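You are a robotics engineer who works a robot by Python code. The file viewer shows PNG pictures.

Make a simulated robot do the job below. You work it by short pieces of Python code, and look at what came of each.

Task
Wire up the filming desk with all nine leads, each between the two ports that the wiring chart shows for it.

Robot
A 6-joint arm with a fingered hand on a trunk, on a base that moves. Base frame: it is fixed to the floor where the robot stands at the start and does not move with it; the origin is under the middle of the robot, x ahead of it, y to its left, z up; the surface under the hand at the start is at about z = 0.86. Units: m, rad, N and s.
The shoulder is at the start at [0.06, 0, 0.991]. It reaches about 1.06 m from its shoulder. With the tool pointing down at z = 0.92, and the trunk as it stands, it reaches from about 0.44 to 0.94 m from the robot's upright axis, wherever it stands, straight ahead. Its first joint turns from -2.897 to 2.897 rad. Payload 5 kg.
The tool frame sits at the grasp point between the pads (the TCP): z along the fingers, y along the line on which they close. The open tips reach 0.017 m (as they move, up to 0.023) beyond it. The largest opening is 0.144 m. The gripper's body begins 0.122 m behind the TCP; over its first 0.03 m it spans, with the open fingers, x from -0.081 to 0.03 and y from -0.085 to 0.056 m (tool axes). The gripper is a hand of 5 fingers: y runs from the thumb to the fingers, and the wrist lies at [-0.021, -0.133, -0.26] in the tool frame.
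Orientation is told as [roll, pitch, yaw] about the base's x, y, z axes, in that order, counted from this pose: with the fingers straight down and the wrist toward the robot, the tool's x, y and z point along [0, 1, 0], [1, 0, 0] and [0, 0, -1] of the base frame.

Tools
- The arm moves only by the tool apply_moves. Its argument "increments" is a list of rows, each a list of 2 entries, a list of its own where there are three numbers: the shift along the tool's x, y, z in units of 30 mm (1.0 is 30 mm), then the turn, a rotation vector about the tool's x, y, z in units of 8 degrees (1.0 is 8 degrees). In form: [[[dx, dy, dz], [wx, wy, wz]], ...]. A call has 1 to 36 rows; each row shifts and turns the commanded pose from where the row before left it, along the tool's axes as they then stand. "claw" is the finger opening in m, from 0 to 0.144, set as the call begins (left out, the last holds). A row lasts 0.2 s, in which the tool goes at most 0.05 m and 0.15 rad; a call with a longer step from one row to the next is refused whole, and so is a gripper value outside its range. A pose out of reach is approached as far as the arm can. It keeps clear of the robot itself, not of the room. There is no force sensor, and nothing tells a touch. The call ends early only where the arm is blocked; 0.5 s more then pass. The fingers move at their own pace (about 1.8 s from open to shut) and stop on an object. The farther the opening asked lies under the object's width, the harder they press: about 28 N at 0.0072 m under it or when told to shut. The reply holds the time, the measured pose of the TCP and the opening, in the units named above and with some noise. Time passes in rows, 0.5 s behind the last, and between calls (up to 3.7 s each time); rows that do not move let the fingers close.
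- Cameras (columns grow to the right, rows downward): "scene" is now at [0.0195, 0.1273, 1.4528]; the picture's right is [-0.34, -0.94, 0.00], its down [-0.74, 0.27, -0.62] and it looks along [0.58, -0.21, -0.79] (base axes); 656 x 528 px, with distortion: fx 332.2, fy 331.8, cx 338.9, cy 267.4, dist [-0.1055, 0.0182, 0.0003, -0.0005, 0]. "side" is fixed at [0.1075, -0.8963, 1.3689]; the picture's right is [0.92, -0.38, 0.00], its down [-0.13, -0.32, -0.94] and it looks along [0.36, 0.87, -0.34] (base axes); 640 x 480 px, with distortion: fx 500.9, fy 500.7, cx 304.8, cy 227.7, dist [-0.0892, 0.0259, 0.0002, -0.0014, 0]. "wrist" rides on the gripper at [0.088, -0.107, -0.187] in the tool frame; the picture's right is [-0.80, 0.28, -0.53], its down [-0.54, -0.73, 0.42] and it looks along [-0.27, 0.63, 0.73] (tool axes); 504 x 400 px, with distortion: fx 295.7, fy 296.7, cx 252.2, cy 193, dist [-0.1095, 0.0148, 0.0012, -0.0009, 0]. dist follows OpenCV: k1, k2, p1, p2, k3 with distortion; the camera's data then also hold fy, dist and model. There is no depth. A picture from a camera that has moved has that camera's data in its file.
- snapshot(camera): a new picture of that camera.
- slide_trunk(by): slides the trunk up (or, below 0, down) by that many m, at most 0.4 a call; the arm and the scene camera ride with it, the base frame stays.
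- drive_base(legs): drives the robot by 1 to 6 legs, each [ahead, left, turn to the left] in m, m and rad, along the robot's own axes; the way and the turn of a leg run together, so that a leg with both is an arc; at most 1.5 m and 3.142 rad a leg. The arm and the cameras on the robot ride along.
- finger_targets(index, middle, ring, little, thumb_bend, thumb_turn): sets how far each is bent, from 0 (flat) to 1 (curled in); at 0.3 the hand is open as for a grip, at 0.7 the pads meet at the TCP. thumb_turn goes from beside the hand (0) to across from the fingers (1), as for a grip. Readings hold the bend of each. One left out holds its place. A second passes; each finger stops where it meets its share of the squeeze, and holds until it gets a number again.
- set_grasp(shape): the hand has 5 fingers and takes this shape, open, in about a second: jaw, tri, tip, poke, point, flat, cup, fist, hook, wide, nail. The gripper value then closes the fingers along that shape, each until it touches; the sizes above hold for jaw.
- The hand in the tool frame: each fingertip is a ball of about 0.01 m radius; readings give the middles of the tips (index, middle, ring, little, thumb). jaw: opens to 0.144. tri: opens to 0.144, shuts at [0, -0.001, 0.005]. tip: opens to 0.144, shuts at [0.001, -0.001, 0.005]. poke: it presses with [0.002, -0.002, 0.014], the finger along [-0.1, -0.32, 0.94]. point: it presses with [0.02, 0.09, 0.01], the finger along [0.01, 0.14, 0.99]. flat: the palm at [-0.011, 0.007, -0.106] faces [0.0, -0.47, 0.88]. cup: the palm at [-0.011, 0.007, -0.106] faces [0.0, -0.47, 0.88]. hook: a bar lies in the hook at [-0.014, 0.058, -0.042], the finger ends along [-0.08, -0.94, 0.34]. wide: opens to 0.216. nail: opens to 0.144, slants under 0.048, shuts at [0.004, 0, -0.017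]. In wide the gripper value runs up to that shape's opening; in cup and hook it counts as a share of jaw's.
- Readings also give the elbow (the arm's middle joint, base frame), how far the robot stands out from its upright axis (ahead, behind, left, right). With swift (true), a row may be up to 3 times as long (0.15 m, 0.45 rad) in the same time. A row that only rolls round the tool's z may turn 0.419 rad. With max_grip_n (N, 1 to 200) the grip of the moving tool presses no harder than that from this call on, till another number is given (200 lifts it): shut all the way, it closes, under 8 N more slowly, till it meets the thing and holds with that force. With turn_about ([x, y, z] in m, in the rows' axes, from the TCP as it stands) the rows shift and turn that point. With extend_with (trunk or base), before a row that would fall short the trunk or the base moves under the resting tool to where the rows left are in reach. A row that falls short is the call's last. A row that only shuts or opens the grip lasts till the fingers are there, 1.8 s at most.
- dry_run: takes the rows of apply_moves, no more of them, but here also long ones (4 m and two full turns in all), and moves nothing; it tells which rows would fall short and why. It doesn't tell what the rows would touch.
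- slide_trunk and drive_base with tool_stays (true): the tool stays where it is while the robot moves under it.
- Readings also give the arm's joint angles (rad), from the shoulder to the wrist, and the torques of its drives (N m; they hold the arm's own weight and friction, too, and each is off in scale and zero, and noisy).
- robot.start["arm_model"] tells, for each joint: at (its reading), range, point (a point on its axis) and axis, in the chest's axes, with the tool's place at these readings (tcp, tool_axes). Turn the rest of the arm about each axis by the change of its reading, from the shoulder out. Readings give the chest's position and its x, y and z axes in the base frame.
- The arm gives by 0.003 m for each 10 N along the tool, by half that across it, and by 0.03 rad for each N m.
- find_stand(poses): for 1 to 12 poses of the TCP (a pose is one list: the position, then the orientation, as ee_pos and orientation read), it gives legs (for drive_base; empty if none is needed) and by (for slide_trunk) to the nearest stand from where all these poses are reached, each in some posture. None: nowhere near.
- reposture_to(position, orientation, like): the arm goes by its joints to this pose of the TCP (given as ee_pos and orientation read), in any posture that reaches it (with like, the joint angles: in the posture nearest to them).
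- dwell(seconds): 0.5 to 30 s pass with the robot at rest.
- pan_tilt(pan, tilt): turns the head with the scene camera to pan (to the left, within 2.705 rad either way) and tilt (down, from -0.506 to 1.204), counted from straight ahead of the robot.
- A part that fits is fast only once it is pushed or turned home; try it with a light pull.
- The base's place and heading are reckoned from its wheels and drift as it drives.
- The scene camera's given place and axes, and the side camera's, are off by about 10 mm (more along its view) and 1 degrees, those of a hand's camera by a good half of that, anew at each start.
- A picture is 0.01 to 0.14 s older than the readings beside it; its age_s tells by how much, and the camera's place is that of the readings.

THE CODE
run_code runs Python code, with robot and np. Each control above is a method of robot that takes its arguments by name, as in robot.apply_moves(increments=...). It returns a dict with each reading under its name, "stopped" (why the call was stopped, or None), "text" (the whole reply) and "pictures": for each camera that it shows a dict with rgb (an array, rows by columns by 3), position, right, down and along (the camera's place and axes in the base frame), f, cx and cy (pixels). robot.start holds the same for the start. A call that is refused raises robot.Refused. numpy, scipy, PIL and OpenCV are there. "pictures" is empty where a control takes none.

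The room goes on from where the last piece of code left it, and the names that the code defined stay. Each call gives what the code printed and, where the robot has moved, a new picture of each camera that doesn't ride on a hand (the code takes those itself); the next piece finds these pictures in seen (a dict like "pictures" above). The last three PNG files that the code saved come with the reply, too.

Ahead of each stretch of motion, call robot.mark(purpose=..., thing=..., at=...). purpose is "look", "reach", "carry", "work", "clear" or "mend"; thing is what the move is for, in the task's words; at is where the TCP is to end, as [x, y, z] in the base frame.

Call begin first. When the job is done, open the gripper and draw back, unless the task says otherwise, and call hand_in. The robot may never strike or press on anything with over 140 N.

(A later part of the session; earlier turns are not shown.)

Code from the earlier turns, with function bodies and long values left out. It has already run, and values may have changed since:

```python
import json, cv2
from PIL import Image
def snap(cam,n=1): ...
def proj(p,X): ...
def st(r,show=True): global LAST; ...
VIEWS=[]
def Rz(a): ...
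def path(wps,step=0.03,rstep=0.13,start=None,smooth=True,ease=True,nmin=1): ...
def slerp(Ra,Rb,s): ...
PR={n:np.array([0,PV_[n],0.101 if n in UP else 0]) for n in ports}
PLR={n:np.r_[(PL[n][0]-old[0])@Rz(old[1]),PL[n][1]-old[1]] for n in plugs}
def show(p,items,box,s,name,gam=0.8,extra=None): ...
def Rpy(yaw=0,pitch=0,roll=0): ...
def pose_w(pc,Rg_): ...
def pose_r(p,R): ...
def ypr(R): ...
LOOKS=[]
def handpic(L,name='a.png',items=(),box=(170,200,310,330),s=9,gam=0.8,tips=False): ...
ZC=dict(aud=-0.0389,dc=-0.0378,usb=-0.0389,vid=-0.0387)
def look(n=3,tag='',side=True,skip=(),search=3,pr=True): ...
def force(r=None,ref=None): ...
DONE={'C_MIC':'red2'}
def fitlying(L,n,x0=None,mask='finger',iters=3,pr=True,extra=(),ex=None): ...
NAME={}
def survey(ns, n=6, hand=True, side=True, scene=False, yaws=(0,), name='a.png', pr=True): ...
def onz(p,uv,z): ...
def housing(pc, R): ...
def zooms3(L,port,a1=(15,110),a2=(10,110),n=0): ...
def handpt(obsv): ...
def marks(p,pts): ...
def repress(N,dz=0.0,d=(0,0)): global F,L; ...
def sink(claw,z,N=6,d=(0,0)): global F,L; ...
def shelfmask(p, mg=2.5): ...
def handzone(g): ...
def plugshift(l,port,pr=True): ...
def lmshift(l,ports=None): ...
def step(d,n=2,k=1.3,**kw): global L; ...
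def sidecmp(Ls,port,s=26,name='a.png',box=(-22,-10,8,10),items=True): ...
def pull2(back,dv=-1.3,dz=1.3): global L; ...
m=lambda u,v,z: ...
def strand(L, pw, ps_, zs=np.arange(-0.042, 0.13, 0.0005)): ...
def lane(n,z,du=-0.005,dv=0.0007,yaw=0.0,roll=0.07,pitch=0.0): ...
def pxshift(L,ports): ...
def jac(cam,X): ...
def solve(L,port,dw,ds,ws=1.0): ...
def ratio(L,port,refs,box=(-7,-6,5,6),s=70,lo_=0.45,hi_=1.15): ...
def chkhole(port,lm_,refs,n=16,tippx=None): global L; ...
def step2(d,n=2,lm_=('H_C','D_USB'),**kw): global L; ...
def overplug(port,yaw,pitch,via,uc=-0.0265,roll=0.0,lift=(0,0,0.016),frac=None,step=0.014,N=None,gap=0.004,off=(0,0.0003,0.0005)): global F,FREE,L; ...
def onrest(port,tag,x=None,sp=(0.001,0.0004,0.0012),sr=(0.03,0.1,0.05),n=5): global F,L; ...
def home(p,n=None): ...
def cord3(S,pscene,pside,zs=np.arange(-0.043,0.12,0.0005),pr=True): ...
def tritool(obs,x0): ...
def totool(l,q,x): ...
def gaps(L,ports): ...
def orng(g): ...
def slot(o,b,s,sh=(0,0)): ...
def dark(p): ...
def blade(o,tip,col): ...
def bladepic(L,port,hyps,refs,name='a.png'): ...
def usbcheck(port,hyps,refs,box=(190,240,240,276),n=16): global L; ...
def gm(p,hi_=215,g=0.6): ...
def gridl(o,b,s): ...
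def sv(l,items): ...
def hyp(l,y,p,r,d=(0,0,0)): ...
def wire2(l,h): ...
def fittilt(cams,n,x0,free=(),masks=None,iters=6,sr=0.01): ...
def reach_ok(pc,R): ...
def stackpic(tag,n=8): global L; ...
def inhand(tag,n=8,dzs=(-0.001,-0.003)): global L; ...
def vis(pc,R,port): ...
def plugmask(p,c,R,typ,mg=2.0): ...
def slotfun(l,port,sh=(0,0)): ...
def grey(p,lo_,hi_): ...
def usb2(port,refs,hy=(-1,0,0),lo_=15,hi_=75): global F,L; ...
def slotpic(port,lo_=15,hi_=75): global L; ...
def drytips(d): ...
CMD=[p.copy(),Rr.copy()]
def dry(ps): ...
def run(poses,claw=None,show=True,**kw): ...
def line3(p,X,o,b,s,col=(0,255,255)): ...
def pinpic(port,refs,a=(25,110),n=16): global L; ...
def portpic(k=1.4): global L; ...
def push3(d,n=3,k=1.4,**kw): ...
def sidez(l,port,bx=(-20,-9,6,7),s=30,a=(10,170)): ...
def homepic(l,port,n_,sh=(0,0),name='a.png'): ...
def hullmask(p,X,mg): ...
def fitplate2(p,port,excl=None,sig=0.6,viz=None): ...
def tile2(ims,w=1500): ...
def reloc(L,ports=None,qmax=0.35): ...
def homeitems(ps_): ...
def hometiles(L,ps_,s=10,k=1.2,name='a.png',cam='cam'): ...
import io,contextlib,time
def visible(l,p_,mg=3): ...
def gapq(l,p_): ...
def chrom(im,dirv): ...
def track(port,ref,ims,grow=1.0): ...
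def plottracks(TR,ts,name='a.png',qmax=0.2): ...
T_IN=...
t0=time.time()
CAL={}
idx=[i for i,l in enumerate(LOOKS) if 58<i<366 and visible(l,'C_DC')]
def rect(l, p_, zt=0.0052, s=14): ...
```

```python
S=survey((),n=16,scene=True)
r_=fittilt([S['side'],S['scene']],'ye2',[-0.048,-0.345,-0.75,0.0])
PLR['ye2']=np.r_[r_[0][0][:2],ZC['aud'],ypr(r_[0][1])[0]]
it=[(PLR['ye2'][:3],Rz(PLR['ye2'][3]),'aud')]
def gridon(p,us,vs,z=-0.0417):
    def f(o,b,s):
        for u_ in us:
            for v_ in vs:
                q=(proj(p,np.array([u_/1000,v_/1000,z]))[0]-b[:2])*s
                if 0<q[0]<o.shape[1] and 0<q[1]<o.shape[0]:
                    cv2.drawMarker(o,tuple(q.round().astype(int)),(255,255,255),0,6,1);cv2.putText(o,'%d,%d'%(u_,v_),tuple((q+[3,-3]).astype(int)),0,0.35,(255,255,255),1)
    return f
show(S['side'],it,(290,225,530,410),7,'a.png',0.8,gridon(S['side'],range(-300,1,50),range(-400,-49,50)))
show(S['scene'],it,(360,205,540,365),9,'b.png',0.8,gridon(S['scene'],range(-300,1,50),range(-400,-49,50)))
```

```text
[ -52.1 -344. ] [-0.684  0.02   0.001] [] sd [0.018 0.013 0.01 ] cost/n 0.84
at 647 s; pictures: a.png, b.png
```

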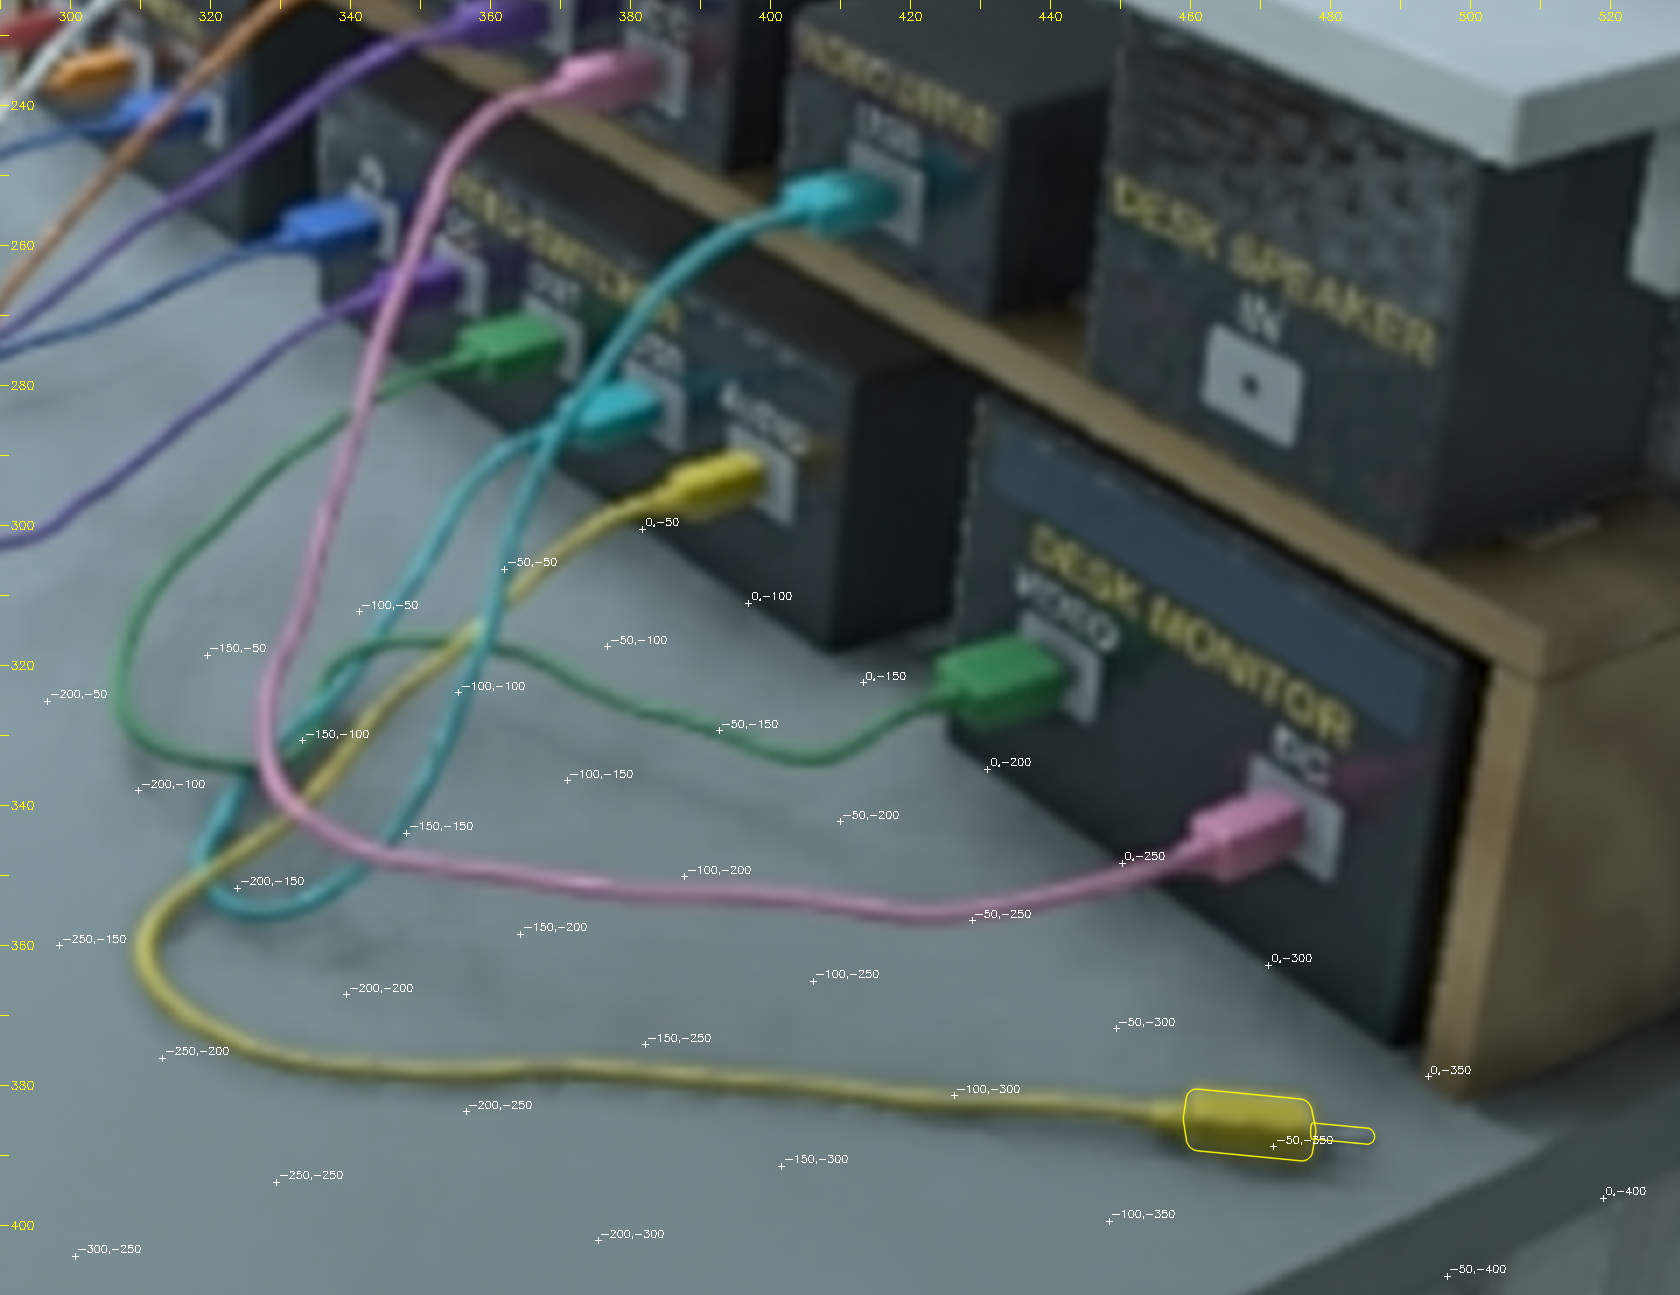

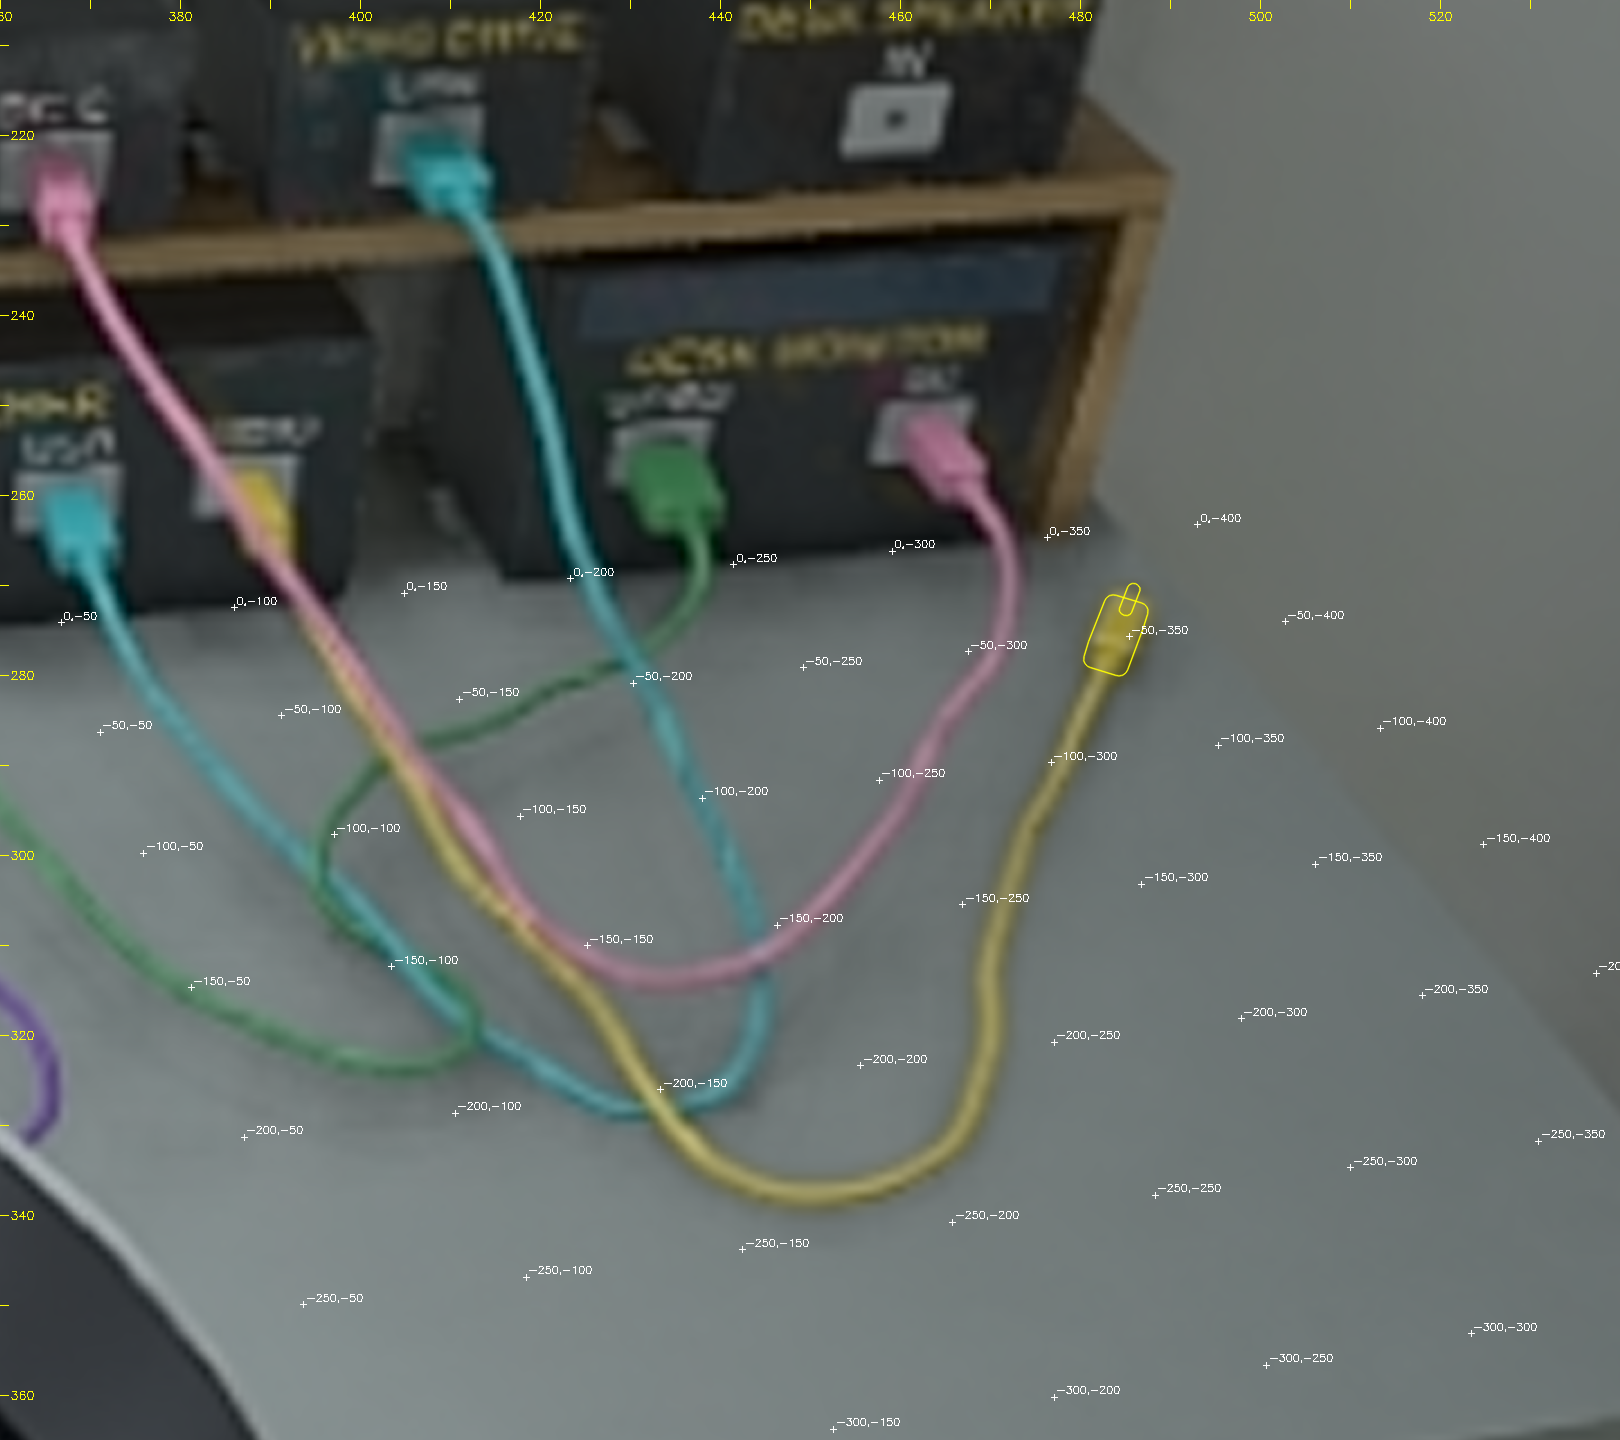

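```python
PK=cord3(S,[(469.5,261),(472,267),(471.5,275),(466,283),(461,293),(455,302),(446,310),(433,313.5)],[(460,347),(450,350),(436,354),(422,355.5),(405,353.5),(385,352),(362,350),(343,347),(331,340),(328,330)])
print('edge',[(onz(S['side'],q,-0.044)*1000).round(1).tolist() for q in[(507,389.5),(490,398),(472,408)]],[(onz(S['scene'],q,-0.044)*1000).round(1).tolist() for q in[(490,272),(510,296),(530,319.5)]])
def thumbgap(pc,R,open_=0.019):
    t=np.array([0,open_,0.]);d=np.array([-.55,.54,.63]);s=np.linspace(0,0.07,15);X=pc+(t+s[:,None]*d)@R.T;r=np.interp(s,[0,0.01,0.035,0.07],[0.0105,0.012,0.013,0.02])
    P=np.vstack([m(-28,-300,0),m(-36,-300,0),PK]);P=np.vstack([a+(b-a)*np.linspace(0,1,8)[:,None] for a,b in zip(P[:-1],P[1:])])
    D=np.linalg.norm(X[:,None]-P[None],axis=2)-r[:,None]-0.0023;k=np.unravel_index(D.argmin(),D.shape);return round(D.min()*1000,1),(P[k[1]]*1000).round(0).tolist()
for yw in(-0.55,-0.45,-0.35,-0.25,-0.15):
    for rl in(0.07,0.14):
        pc,R=lane('ye2',-0.034,du=-0.0045,dv=-0.001,yaw=yw,roll=rl,pitch=-0.02);print(yw,rl,(pc*1000).round(1),thumbgap(pc,R),housing(pc,R))
for pc,R in((m(-60,-381,-37),Rpy(0.3,-0.03,0.1)),(m(-60,-381,-37),Rpy(0.05,-0.03,0.33)),(m(-40,-270,101),Rpy(0.05,-0.03,0.05)),(m(-15,-270,101),Rpy(0.0,-0.03,0.05)),(m(-56,-341,-35),Rpy(-0.35,-0.02,0.1))): print(reach_ok(pc,R).split('\n')[0][:150],housing(pc,R))
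```

```text
[[-40, -300, 2], [-63, -296, 0], [-87, -283, -6], [-108, -260, -10], [-139, -234, -12], [-163, -209, -15], [-179, -183, -20], [-173, -158, -32]]
edge [[-0.7, -377.7, -44.0], [-39.9, -378.2, -44.0], [-80.9, -380.5, -44.0]] [[-33.7, -372.7, -44.0], [-132.3, -371.8, -44.0], [-213.9, -372.5, -44.0]]
-0.55 0.07 [ -56.2 -341.9  -34. ] (np.float64(-12.6), [-56.0, -297.0, 0.0]) 0.3
-0.55 0.14 [ -56.2 -341.9  -34. ] (np.float64(-15.3), [-59.0, -296.0, -0.0]) 8.4
-0.45 0.07 [ -56.2 -341.9  -34. ] (np.float64(-13.6), [-63.0, -296.0, -0.0]) 14.6
-0.45 0.14 [ -56.2 -341.9  -34. ] (np.float64(-16.9), [-63.0, -296.0, -0.0]) 21.6
-0.35 0.07 [ -56.2 -341.9  -34. ] (np.float64(-15.4), [-70.0, -292.0, -2.0]) 29.0
-0.35 0.14 [ -56.2 -341.9  -34. ] (np.float64(-14.5), [-66.0, -294.0, -1.0]) 34.3
-0.25 0.07 [ -56.2 -341.9  -34. ] (np.float64(-14.8), [-73.0, -290.0, -3.0]) 43.2
-0.25 0.14 [ -56.2 -341.9  -34. ] (np.float64(-11.4), [-70.0, -292.0, -2.0]) 46.2
-0.15 0.07 [ -56.2 -341.9  -34. ] (np.float64(-11.7), [-73.0, -290.0, -3.0]) 56.3
-0.15 0.14 [ -56.2 -341.9  -34. ] (np.float64(-8.3), [-73.0, -290.0, -3.0]) 57.1
every row is in reach 106.5
every row is in reach 79.5
every row is in reach 108.4
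every row is in reach 92.9
every row is in reach 31.1
at 647 s; pictures: scene, side
```

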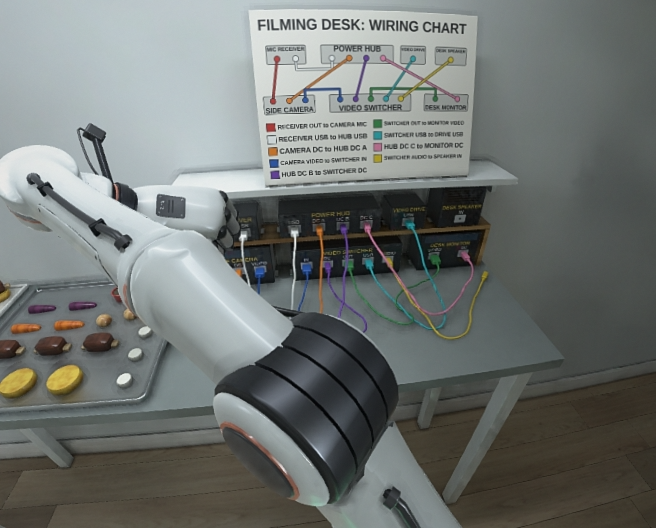

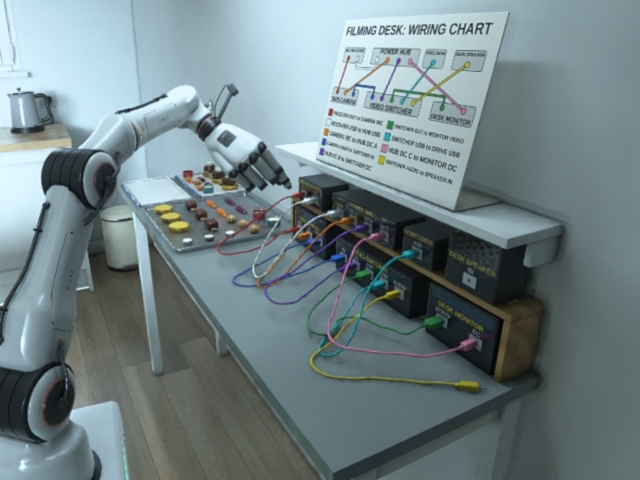

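```python
c0=PLR['ye2'][:3];Rp_=Rz(-0.68)
for sw in(0,8,16,22,28):
    T_=c0+Rp_@m(-8,15.5-sw,0);T_[2]=-0.031
    out=[]
    for yw in(0.1,-0.05,-0.2,-0.4,-0.55,-0.65):
        R=Rpy(yw,-0.02,0.1);pc=T_-R@m(0,21,0);out.append((yw,thumbgap(pc,R,0.021)[0].item(),float(housing(pc,R))))
    print(sw,(T_*1000).round(0),out)
```

```text
0 [ -49. -327.  -31.] [(0.1, -1.0, 72.8), (-0.05, -6.2, 60.9), (-0.2, -10.8, 47.1), (-0.4, -15.4, 24.8), (-0.55, -16.1, 6.6), (-0.65, -14.7, -5.7)]
8 [ -54. -333.  -31.] [(0.1, 6.3, 77.7), (-0.05, 0.7, 65.7), (-0.2, -4.4, 52.0), (-0.4, -9.9, 29.9), (-0.55, -13.7, 11.6), (-0.65, -14.9, -0.6)]
16 [ -59. -339.  -31.] [(0.1, 13.7, 82.7), (-0.05, 7.7, 70.6), (-0.2, 2.1, 57.0), (-0.4, -4.1, 34.9), (-0.55, -8.1, 16.7), (-0.65, -10.3, 4.4)]
22 [ -62. -344.  -31.] [(0.1, 19.2, 86.4), (-0.05, 12.9, 74.3), (-0.2, 7.0, 60.7), (-0.4, 0.3, 38.7), (-0.55, -4.0, 20.4), (-0.65, -6.5, 8.2)]
28 [ -66. -349.  -31.] [(0.1, 24.7, 90.1), (-0.05, 18.2, 78.0), (-0.2, 12.0, 64.4), (-0.4, 4.8, 42.4), (-0.55, 0.1, 24.2), (-0.65, -2.5, 11.9)]
at 647 s; pictures: none, as the robot has not moved
```

```python
cp,cR=pose_r(*CMD);Rh=Rpy(0.05,-0.02,0.1)
T_=c0+Rp_@m(-8,18,0);T_[2]=-0.012;pc=T_-Rh@m(0,21.5,0);print(pc*1000,thumbgap(pc,Rh,0.0215))
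robot.mark(purpose='reach',thing=NAME['ye2'],at=pose_w(m(-70,-358,-35),Rpy(-0.5,-0.02,0.08))[0].tolist())
W=[(m(-75,150,146),cR),(m(-80,-230,140),slerp(cR,Rh,0.5)),(m(-74,-335,95),Rh),(m(-56,-350,25),Rh),(pc,Rh)]
ps=path([pose_w(*w) for w in W],step=0.036);print(len(ps),dry(ps),min(housing(*pose_r(*p)) for p in ps),min(thumbgap(*pose_r(*p),0.0215)[0] for p in ps))
run(ps,claw=0.023,max_grip_n=20,show=False);FREE=LAST
L=look(10,'ye2 hover',skip=tuple(DONE));print((L['tips']*1000).round(1).tolist())
L=reloc(L,['M_DC','M_VID']) if len(VIEWS[L['i']]['ob'])<2 else L
print((L['pc']*1000).round(1))
PLR['ye2']=fitlying(L,'ye2',extra=(L['side'],))
handpic(L,'a.png',items=[(PLR['ye2'][:3],Rz(PLR['ye2'][3]),'aud')],box=(150,190,310,350),s=7,tips=True)
```

```text
[ -45.8981 -346.3079  -14.146 ] (np.float64(3.0), [-63.0, -296.0, -0.0])
26 every row is in reach 65.2 3.0
look ye2 hover 0 ports; pinch [ -46.6 -347.5  -14.7] ypr [ 0.054 -0.022  0.101] | vs cmd [-0.7 -1.2 -0.6] [ 0.004 -0.002  0.001] tipdist 44.2
[[-45.6, -370.2, -16.3], [-47.6, -326.2, -12.7]]
plates ['M_DC'] shift [0.41 0.88 0.05] [ 0.0012 -0.0007  0.0009] res 0.0
[ -46.  -346.3  -14.7]
lying ye2 [ -52.5 -344.9  -38.9] -0.676 moved [-0.41 -0.88  0.01] cost/n 1.5
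at 653 s; pictures: scene, side, a.png
```

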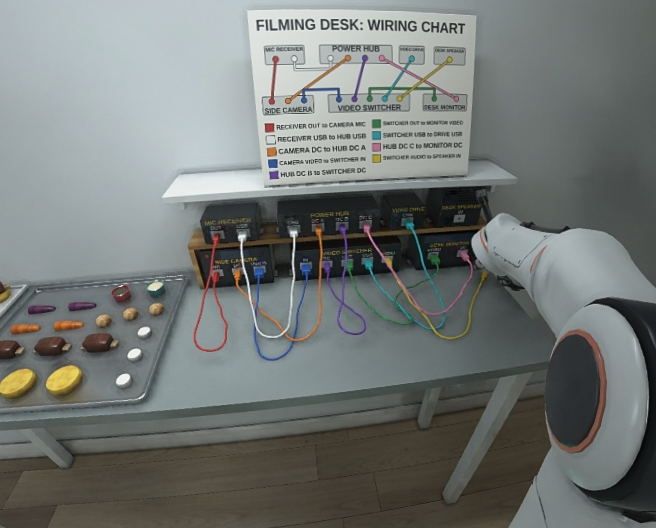

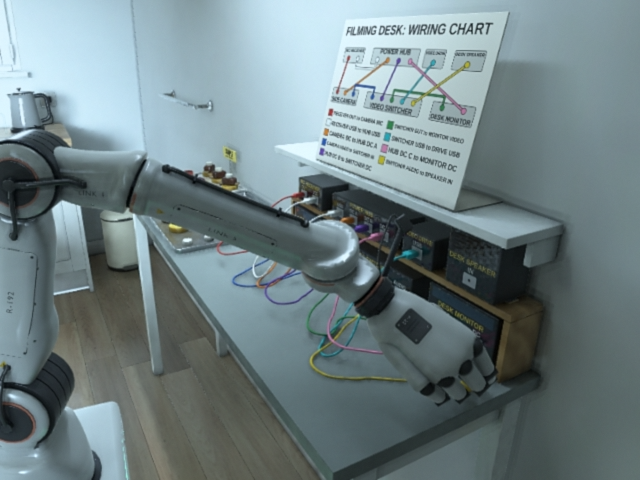

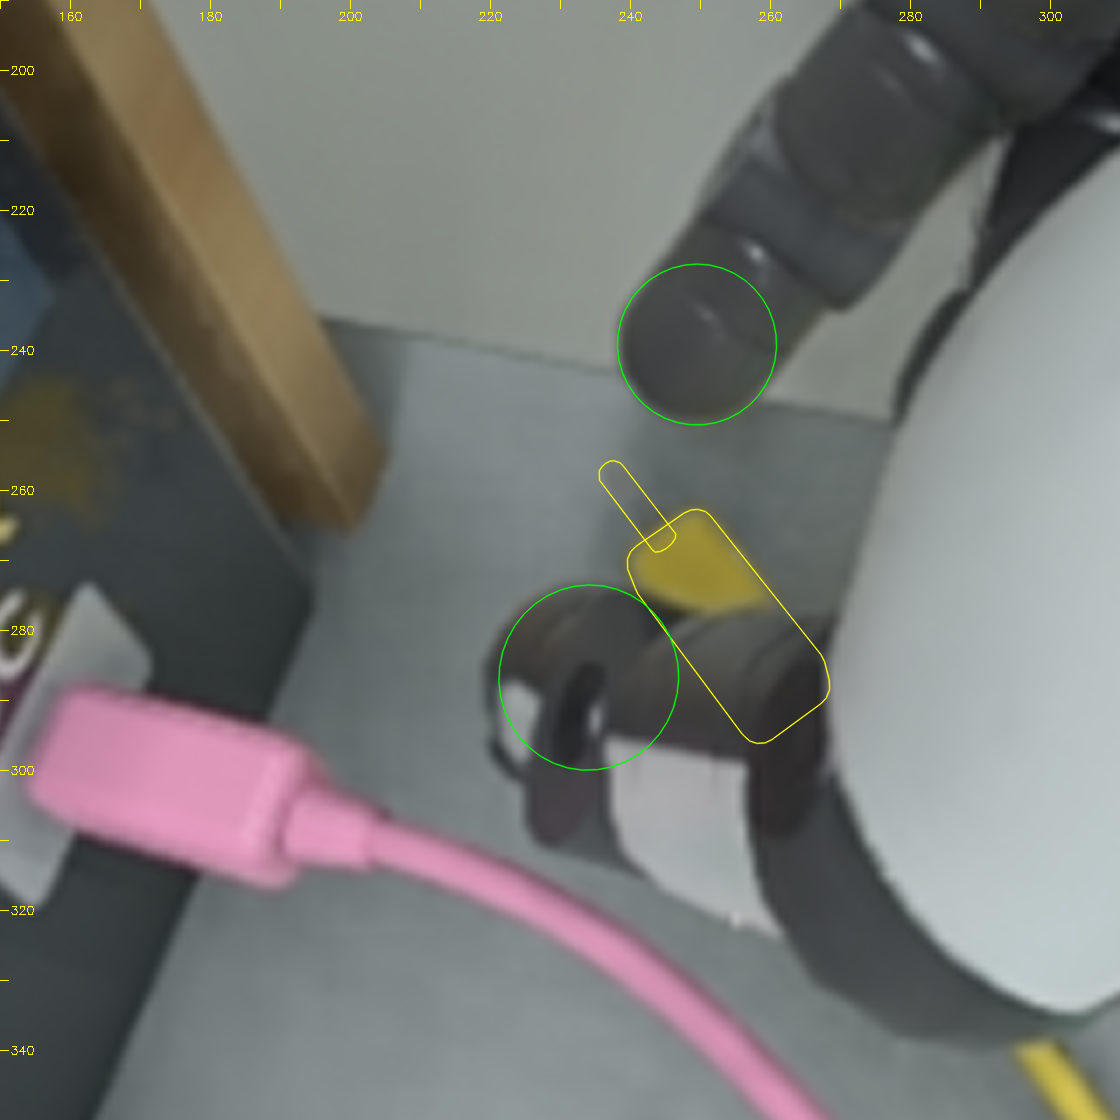

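```python
import inspect
L=look(6,'ye2 hover',skip=tuple(DONE))
Image.fromarray(cv2.resize(L['cam']['rgb'].astype(np.uint8),None,fx=3,fy=3,interpolation=cv2.INTER_CUBIC)).save('a.png')
sd=snap('side',6)
Image.fromarray(cv2.resize(sd['rgb'].astype(np.uint8),None,fx=2.5,fy=2.5,interpolation=cv2.INTER_CUBIC)).save('b.png')
```

```text
look ye2 hover 0 ports; pinch [ -46.6 -347.5  -14.7] ypr [ 0.054 -0.022  0.101] | vs cmd [-0.7 -1.2 -0.6] [ 0.004 -0.002  0.001] tipdist 44.2
at 653 s; pictures: a.png, b.png
```

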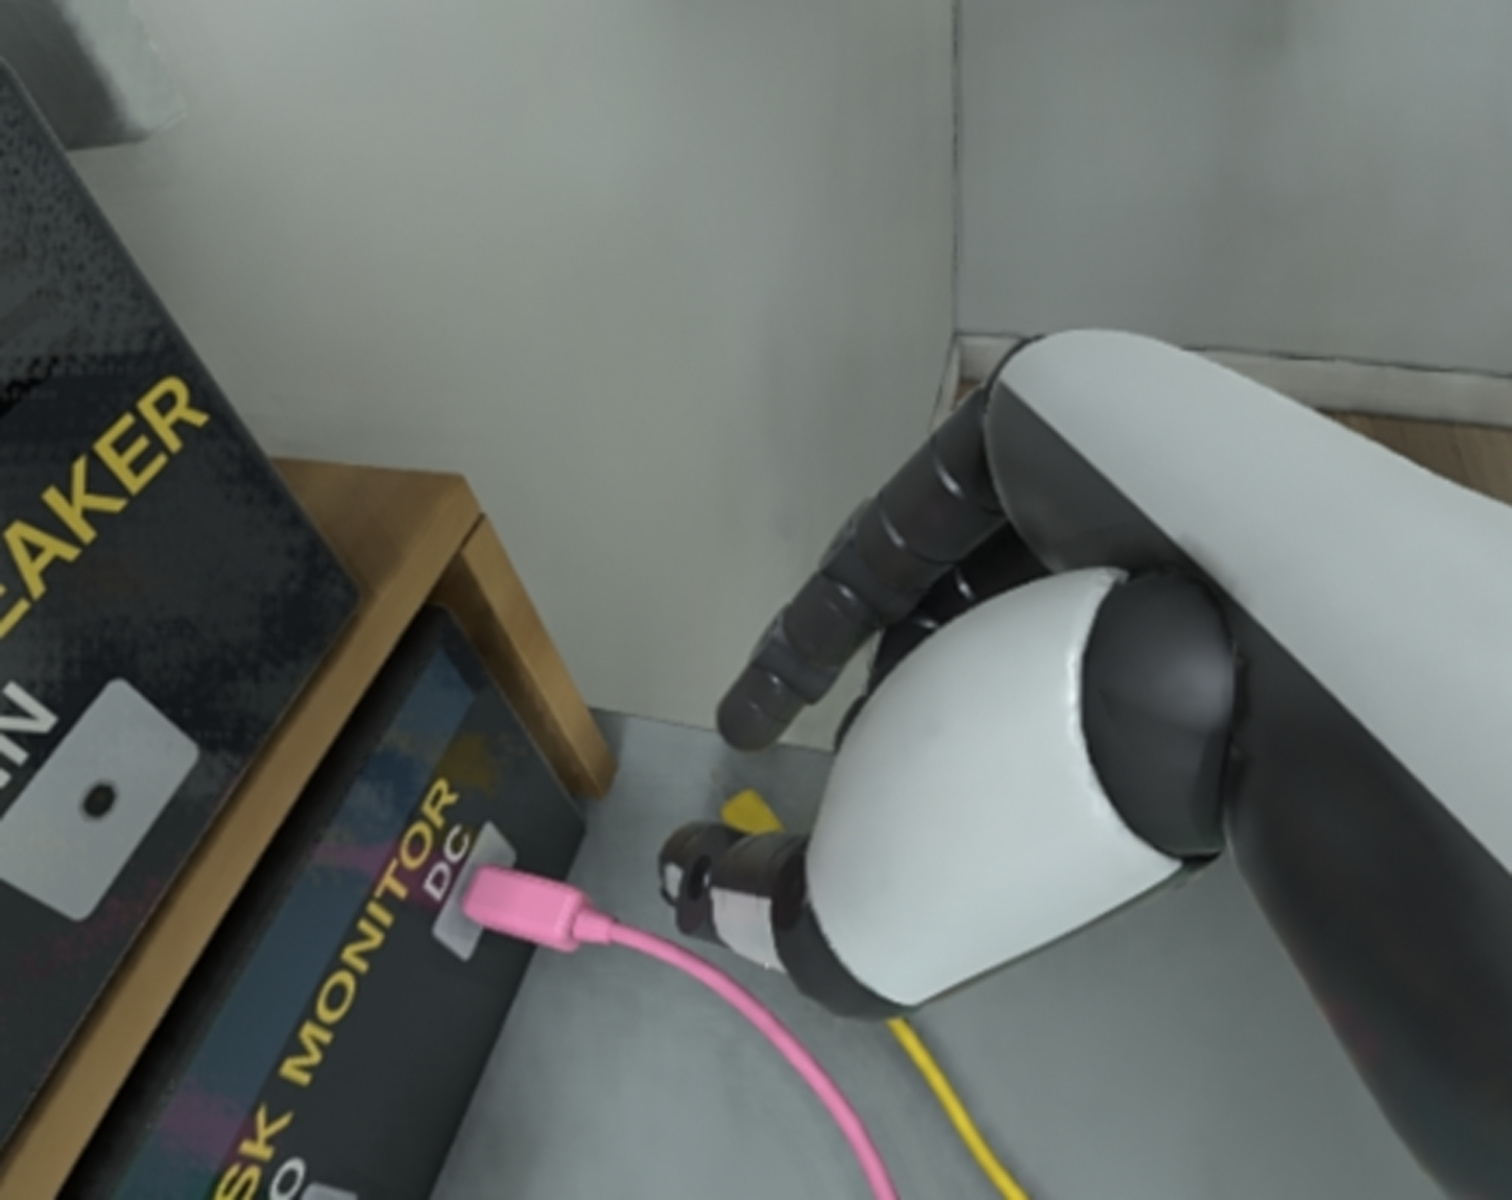

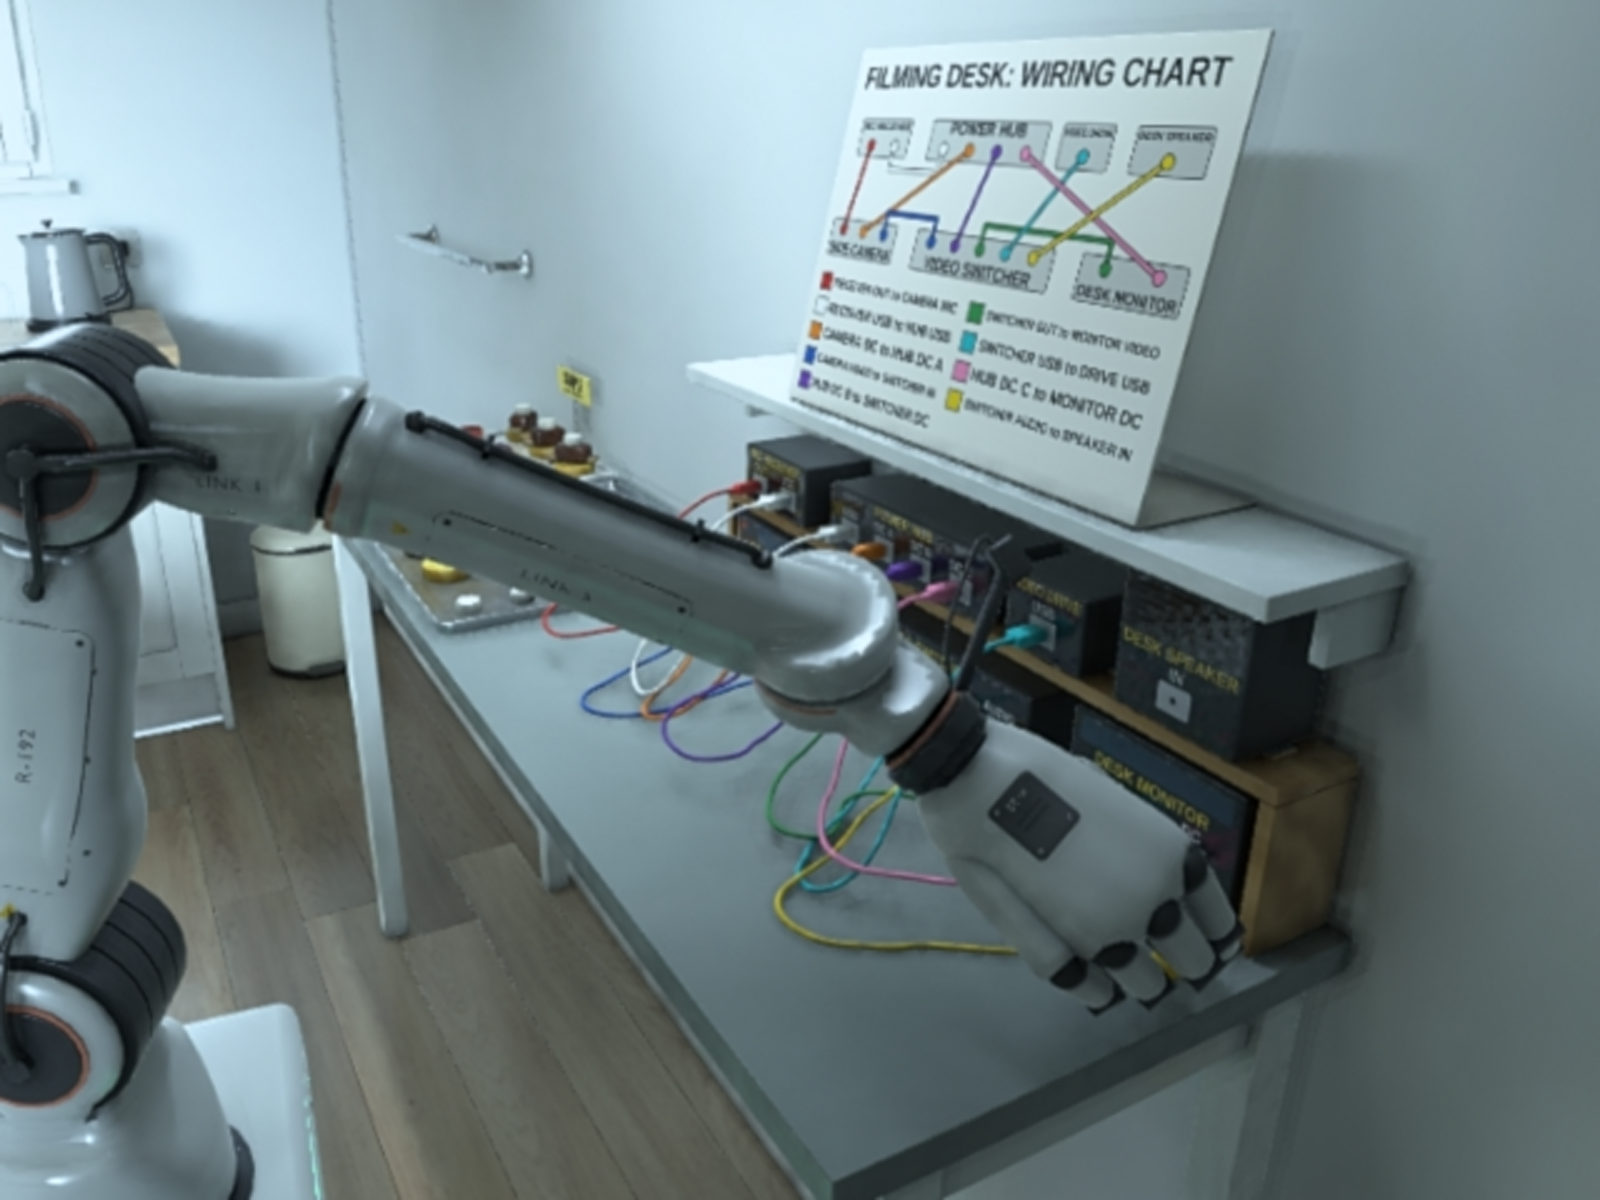

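```python
E_=[onz(L['cam'],px,-0.044) for px in [(198,235.5),(237,243),(262,247),(277,249.5)]]
print((np.array(E_)*1000).round(1))
x=fitlying(L,'ye2');print(PLR['ye2'])
print((L['tips']*1000).round(1))
handpic(L,'a.png',items=[(x[:3],Rz(x[3]),'aud')],box=(190,220,310,330),s=10,tips=True)
for px in [(1000/2.5,1100/2.5),(1200/2.5,1002/2.5),(1320/2.5,935/2.5),(835/2.5,1172/2.5)]:
    print((onz(sd,px,-0.044)*1000).round(1))
```

```text
[[  15.6 -379.6  -44. ]
 [ -25.8 -379.5  -44. ]
 [ -50.3 -380.2  -44. ]
 [ -64.5 -380.4  -44. ]]
lying ye2 [ -53.2 -346.1  -38.9] -0.675 moved [-0.7  -1.23  0.  ] cost/n 0.8
[-0.0525 -0.3449 -0.0389 -0.6764]
[[ -45.6 -370.2  -16.3]
 [ -47.6 -326.2  -12.7]]
[1012.6  343.4  -44. ]
[1450.4  401.4  -44. ]
[1782.9  458.6  -44. ]
[718.6 314.2 -44. ]
at 653 s; pictures: a.png
```

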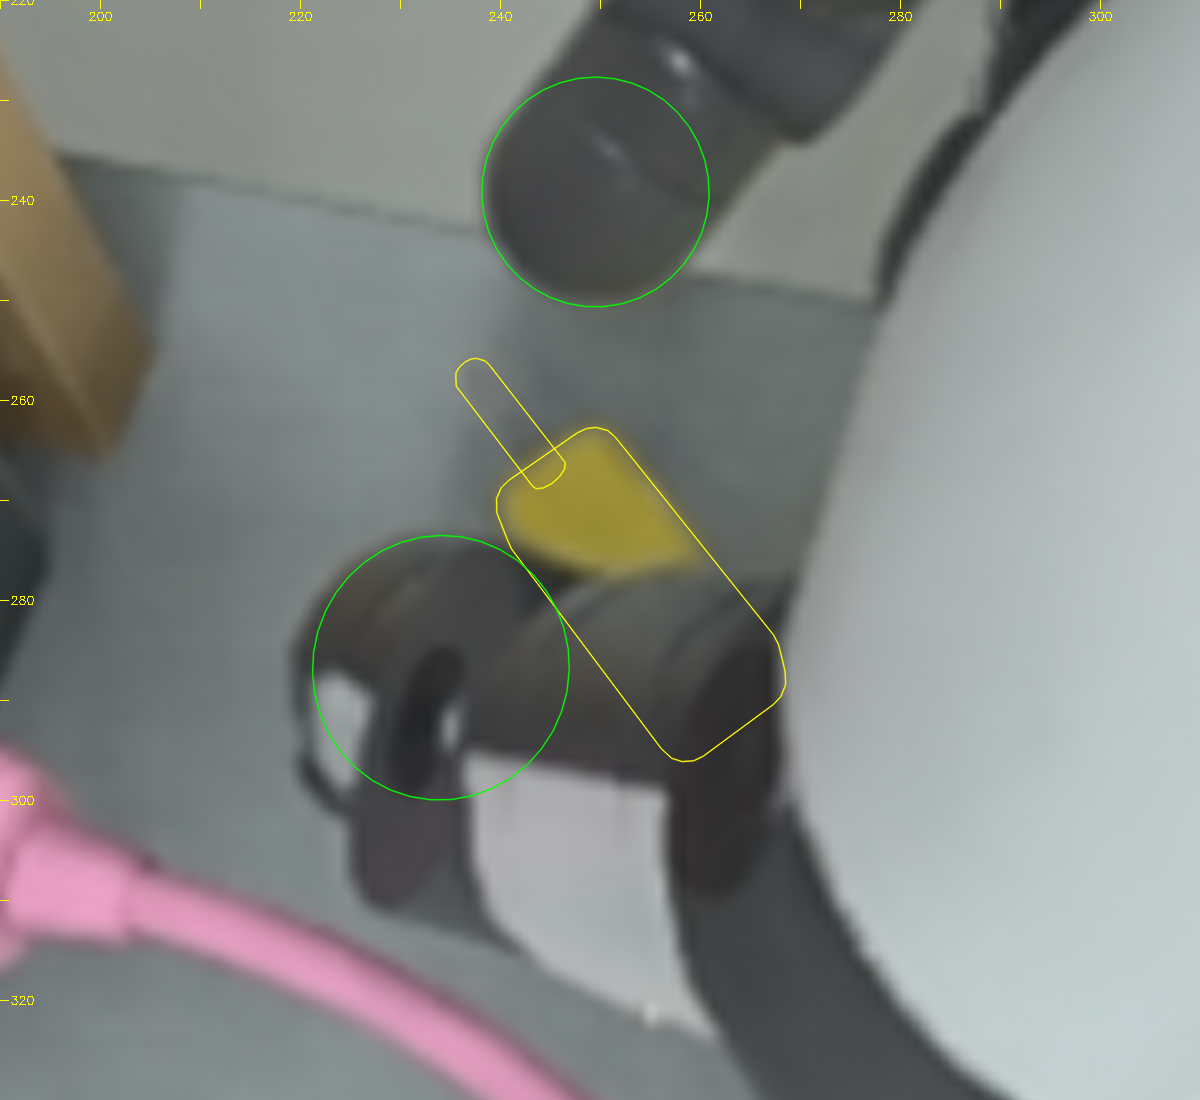

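```python
cp,cR=pose_r(*CMD);print(cp*1000,ypr(cR))
off_=L['pc']-cp
thr=L['R'].T@(L['tips'][1]-L['pc']);ixr=L['R'].T@(L['tips'][0]-L['pc']);print(thr*1000,ixr*1000)
cpl=x[:3].copy();Rp_=Rz(x[3])
def at_thumb(T_,R_): return T_-R_@thr-off_,R_
def tp(xx,yy,zz): 
    X=cpl+Rp_@np.array([xx,yy,0])/1000;X[2]=zz/1000;return X
for yaw in(0.05,-0.1,-0.2,-0.3,-0.4,-0.5,-0.6):
    o=[]
    for yy in(16,10,4,-2,-6):
        pc,R_=at_thumb(tp(-7,yy,-31.5),Rpy(yaw,-0.02,0.08));o.append((thumbgap(pc+off_,R_,0.022)[0],housing(pc,R_)))
    print(yaw,o)
```

```text
[ -45.8981 -346.3079  -14.146 ] [ 0.05 -0.02  0.1 ]
[ 0.2614 21.4439 -0.1482] [ -0.2226 -22.7163   0.7134]
0.05 [(np.float64(-2.2), np.float64(69.2)), (np.float64(3.3), np.float64(72.8)), (np.float64(8.7), np.float64(76.4)), (np.float64(14.1), np.float64(80.1)), (np.float64(17.6), np.float64(82.5))]
-0.1 [(np.float64(-7.3), np.float64(56.2)), (np.float64(-2.3), np.float64(59.9)), (np.float64(2.7), np.float64(63.5)), (np.float64(7.8), np.float64(67.1)), (np.float64(11.2), np.float64(69.5))]
-0.2 [(np.float64(-10.3), np.float64(46.2)), (np.float64(-5.6), np.float64(49.9)), (np.float64(-0.9), np.float64(53.6)), (np.float64(4.0), np.float64(57.3)), (np.float64(7.2), np.float64(59.7))]
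-0.3 [(np.float64(-13.5), np.float64(34.9)), (np.float64(-8.9), np.float64(38.7)), (np.float64(-4.3), np.float64(42.4)), (np.float64(0.4), np.float64(46.2)), (np.float64(3.4), np.float64(48.7))]
-0.4 [(np.float64(-15.0), np.float64(22.8)), (np.float64(-11.3), np.float64(26.6)), (np.float64(-7.0), np.float64(30.3)), (np.float64(-2.7), np.float64(34.0)), (np.float64(0.1), np.float64(36.5))]
-0.5 [(np.float64(-15.4), np.float64(10.3)), (np.float64(-13.9), np.float64(14.1)), (np.float64(-9.9), np.float64(17.8)), (np.float64(-5.7), np.float64(21.6)), (np.float64(-2.9), np.float64(24.1))]
-0.6 [(np.float64(-15.2), np.float64(-2.3)), (np.float64(-15.5), np.float64(1.5)), (np.float64(-12.1), np.float64(5.2)), (np.float64(-8.2), np.float64(9.0)), (np.float64(-5.4), np.float64(11.5))]
at 653 s; pictures: none, as the robot has not moved
```

```python
W_=[at_thumb(tp(-8,17.5,-22),Rpy(0.05,-0.02,0.09)),at_thumb(tp(-8,16,-31),Rpy(0.05,-0.02,0.08)),at_thumb(tp(-8,10,-31.3),Rpy(-0.02,-0.02,0.08)),at_thumb(tp(-8,4,-31.3),Rpy(-0.15,-0.02,0.08))]
robot.mark(purpose='reach',thing='yellow lead plug for SPEAKER IN (slide it clear of the pink cord and grasp)',at=pose_w(*at_thumb(tp(-8,-6,-32),Rpy(-0.4,-0.02,0.05)))[0].tolist())
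ps=path([pose_w(*w) for w in W_],step=0.008,rstep=0.08)
print(len(ps),dry(ps))
run(ps,show=False)
L=look(4,'ye2 sweep1',skip=tuple(DONE));print(force(),(L['tips']*1000).round(1).tolist())
x1=fitlying(L,'ye2',x0=np.r_[cpl+Rp_@[0,-0.010,0],-0.65],iters=5)
handpic(L,'a.png',items=[(x1[:3],Rz(x1[3]),'aud')],box=(190,220,310,330),s=10,tips=True)
```

```text
6 every row is in reach
look ye2 sweep1 0 ports; pinch [ -59.2 -358.7  -32.4] ypr [-0.148 -0.02   0.08 ] | vs cmd [ 0.4 -0.8 -0.1] [0.002 0.    0.   ] tipdist 44.2
[-3.8  0.5  2.1] [[-62.8, -381.1, -33.5], [-55.9, -337.6, -30.8]]
lying ye2 [ -62.7 -354.2  -38.9] -0.82 moved [-3.24 -0.31 -0.17] cost/n 1.2
at 655 s; pictures: scene, side, a.png
```

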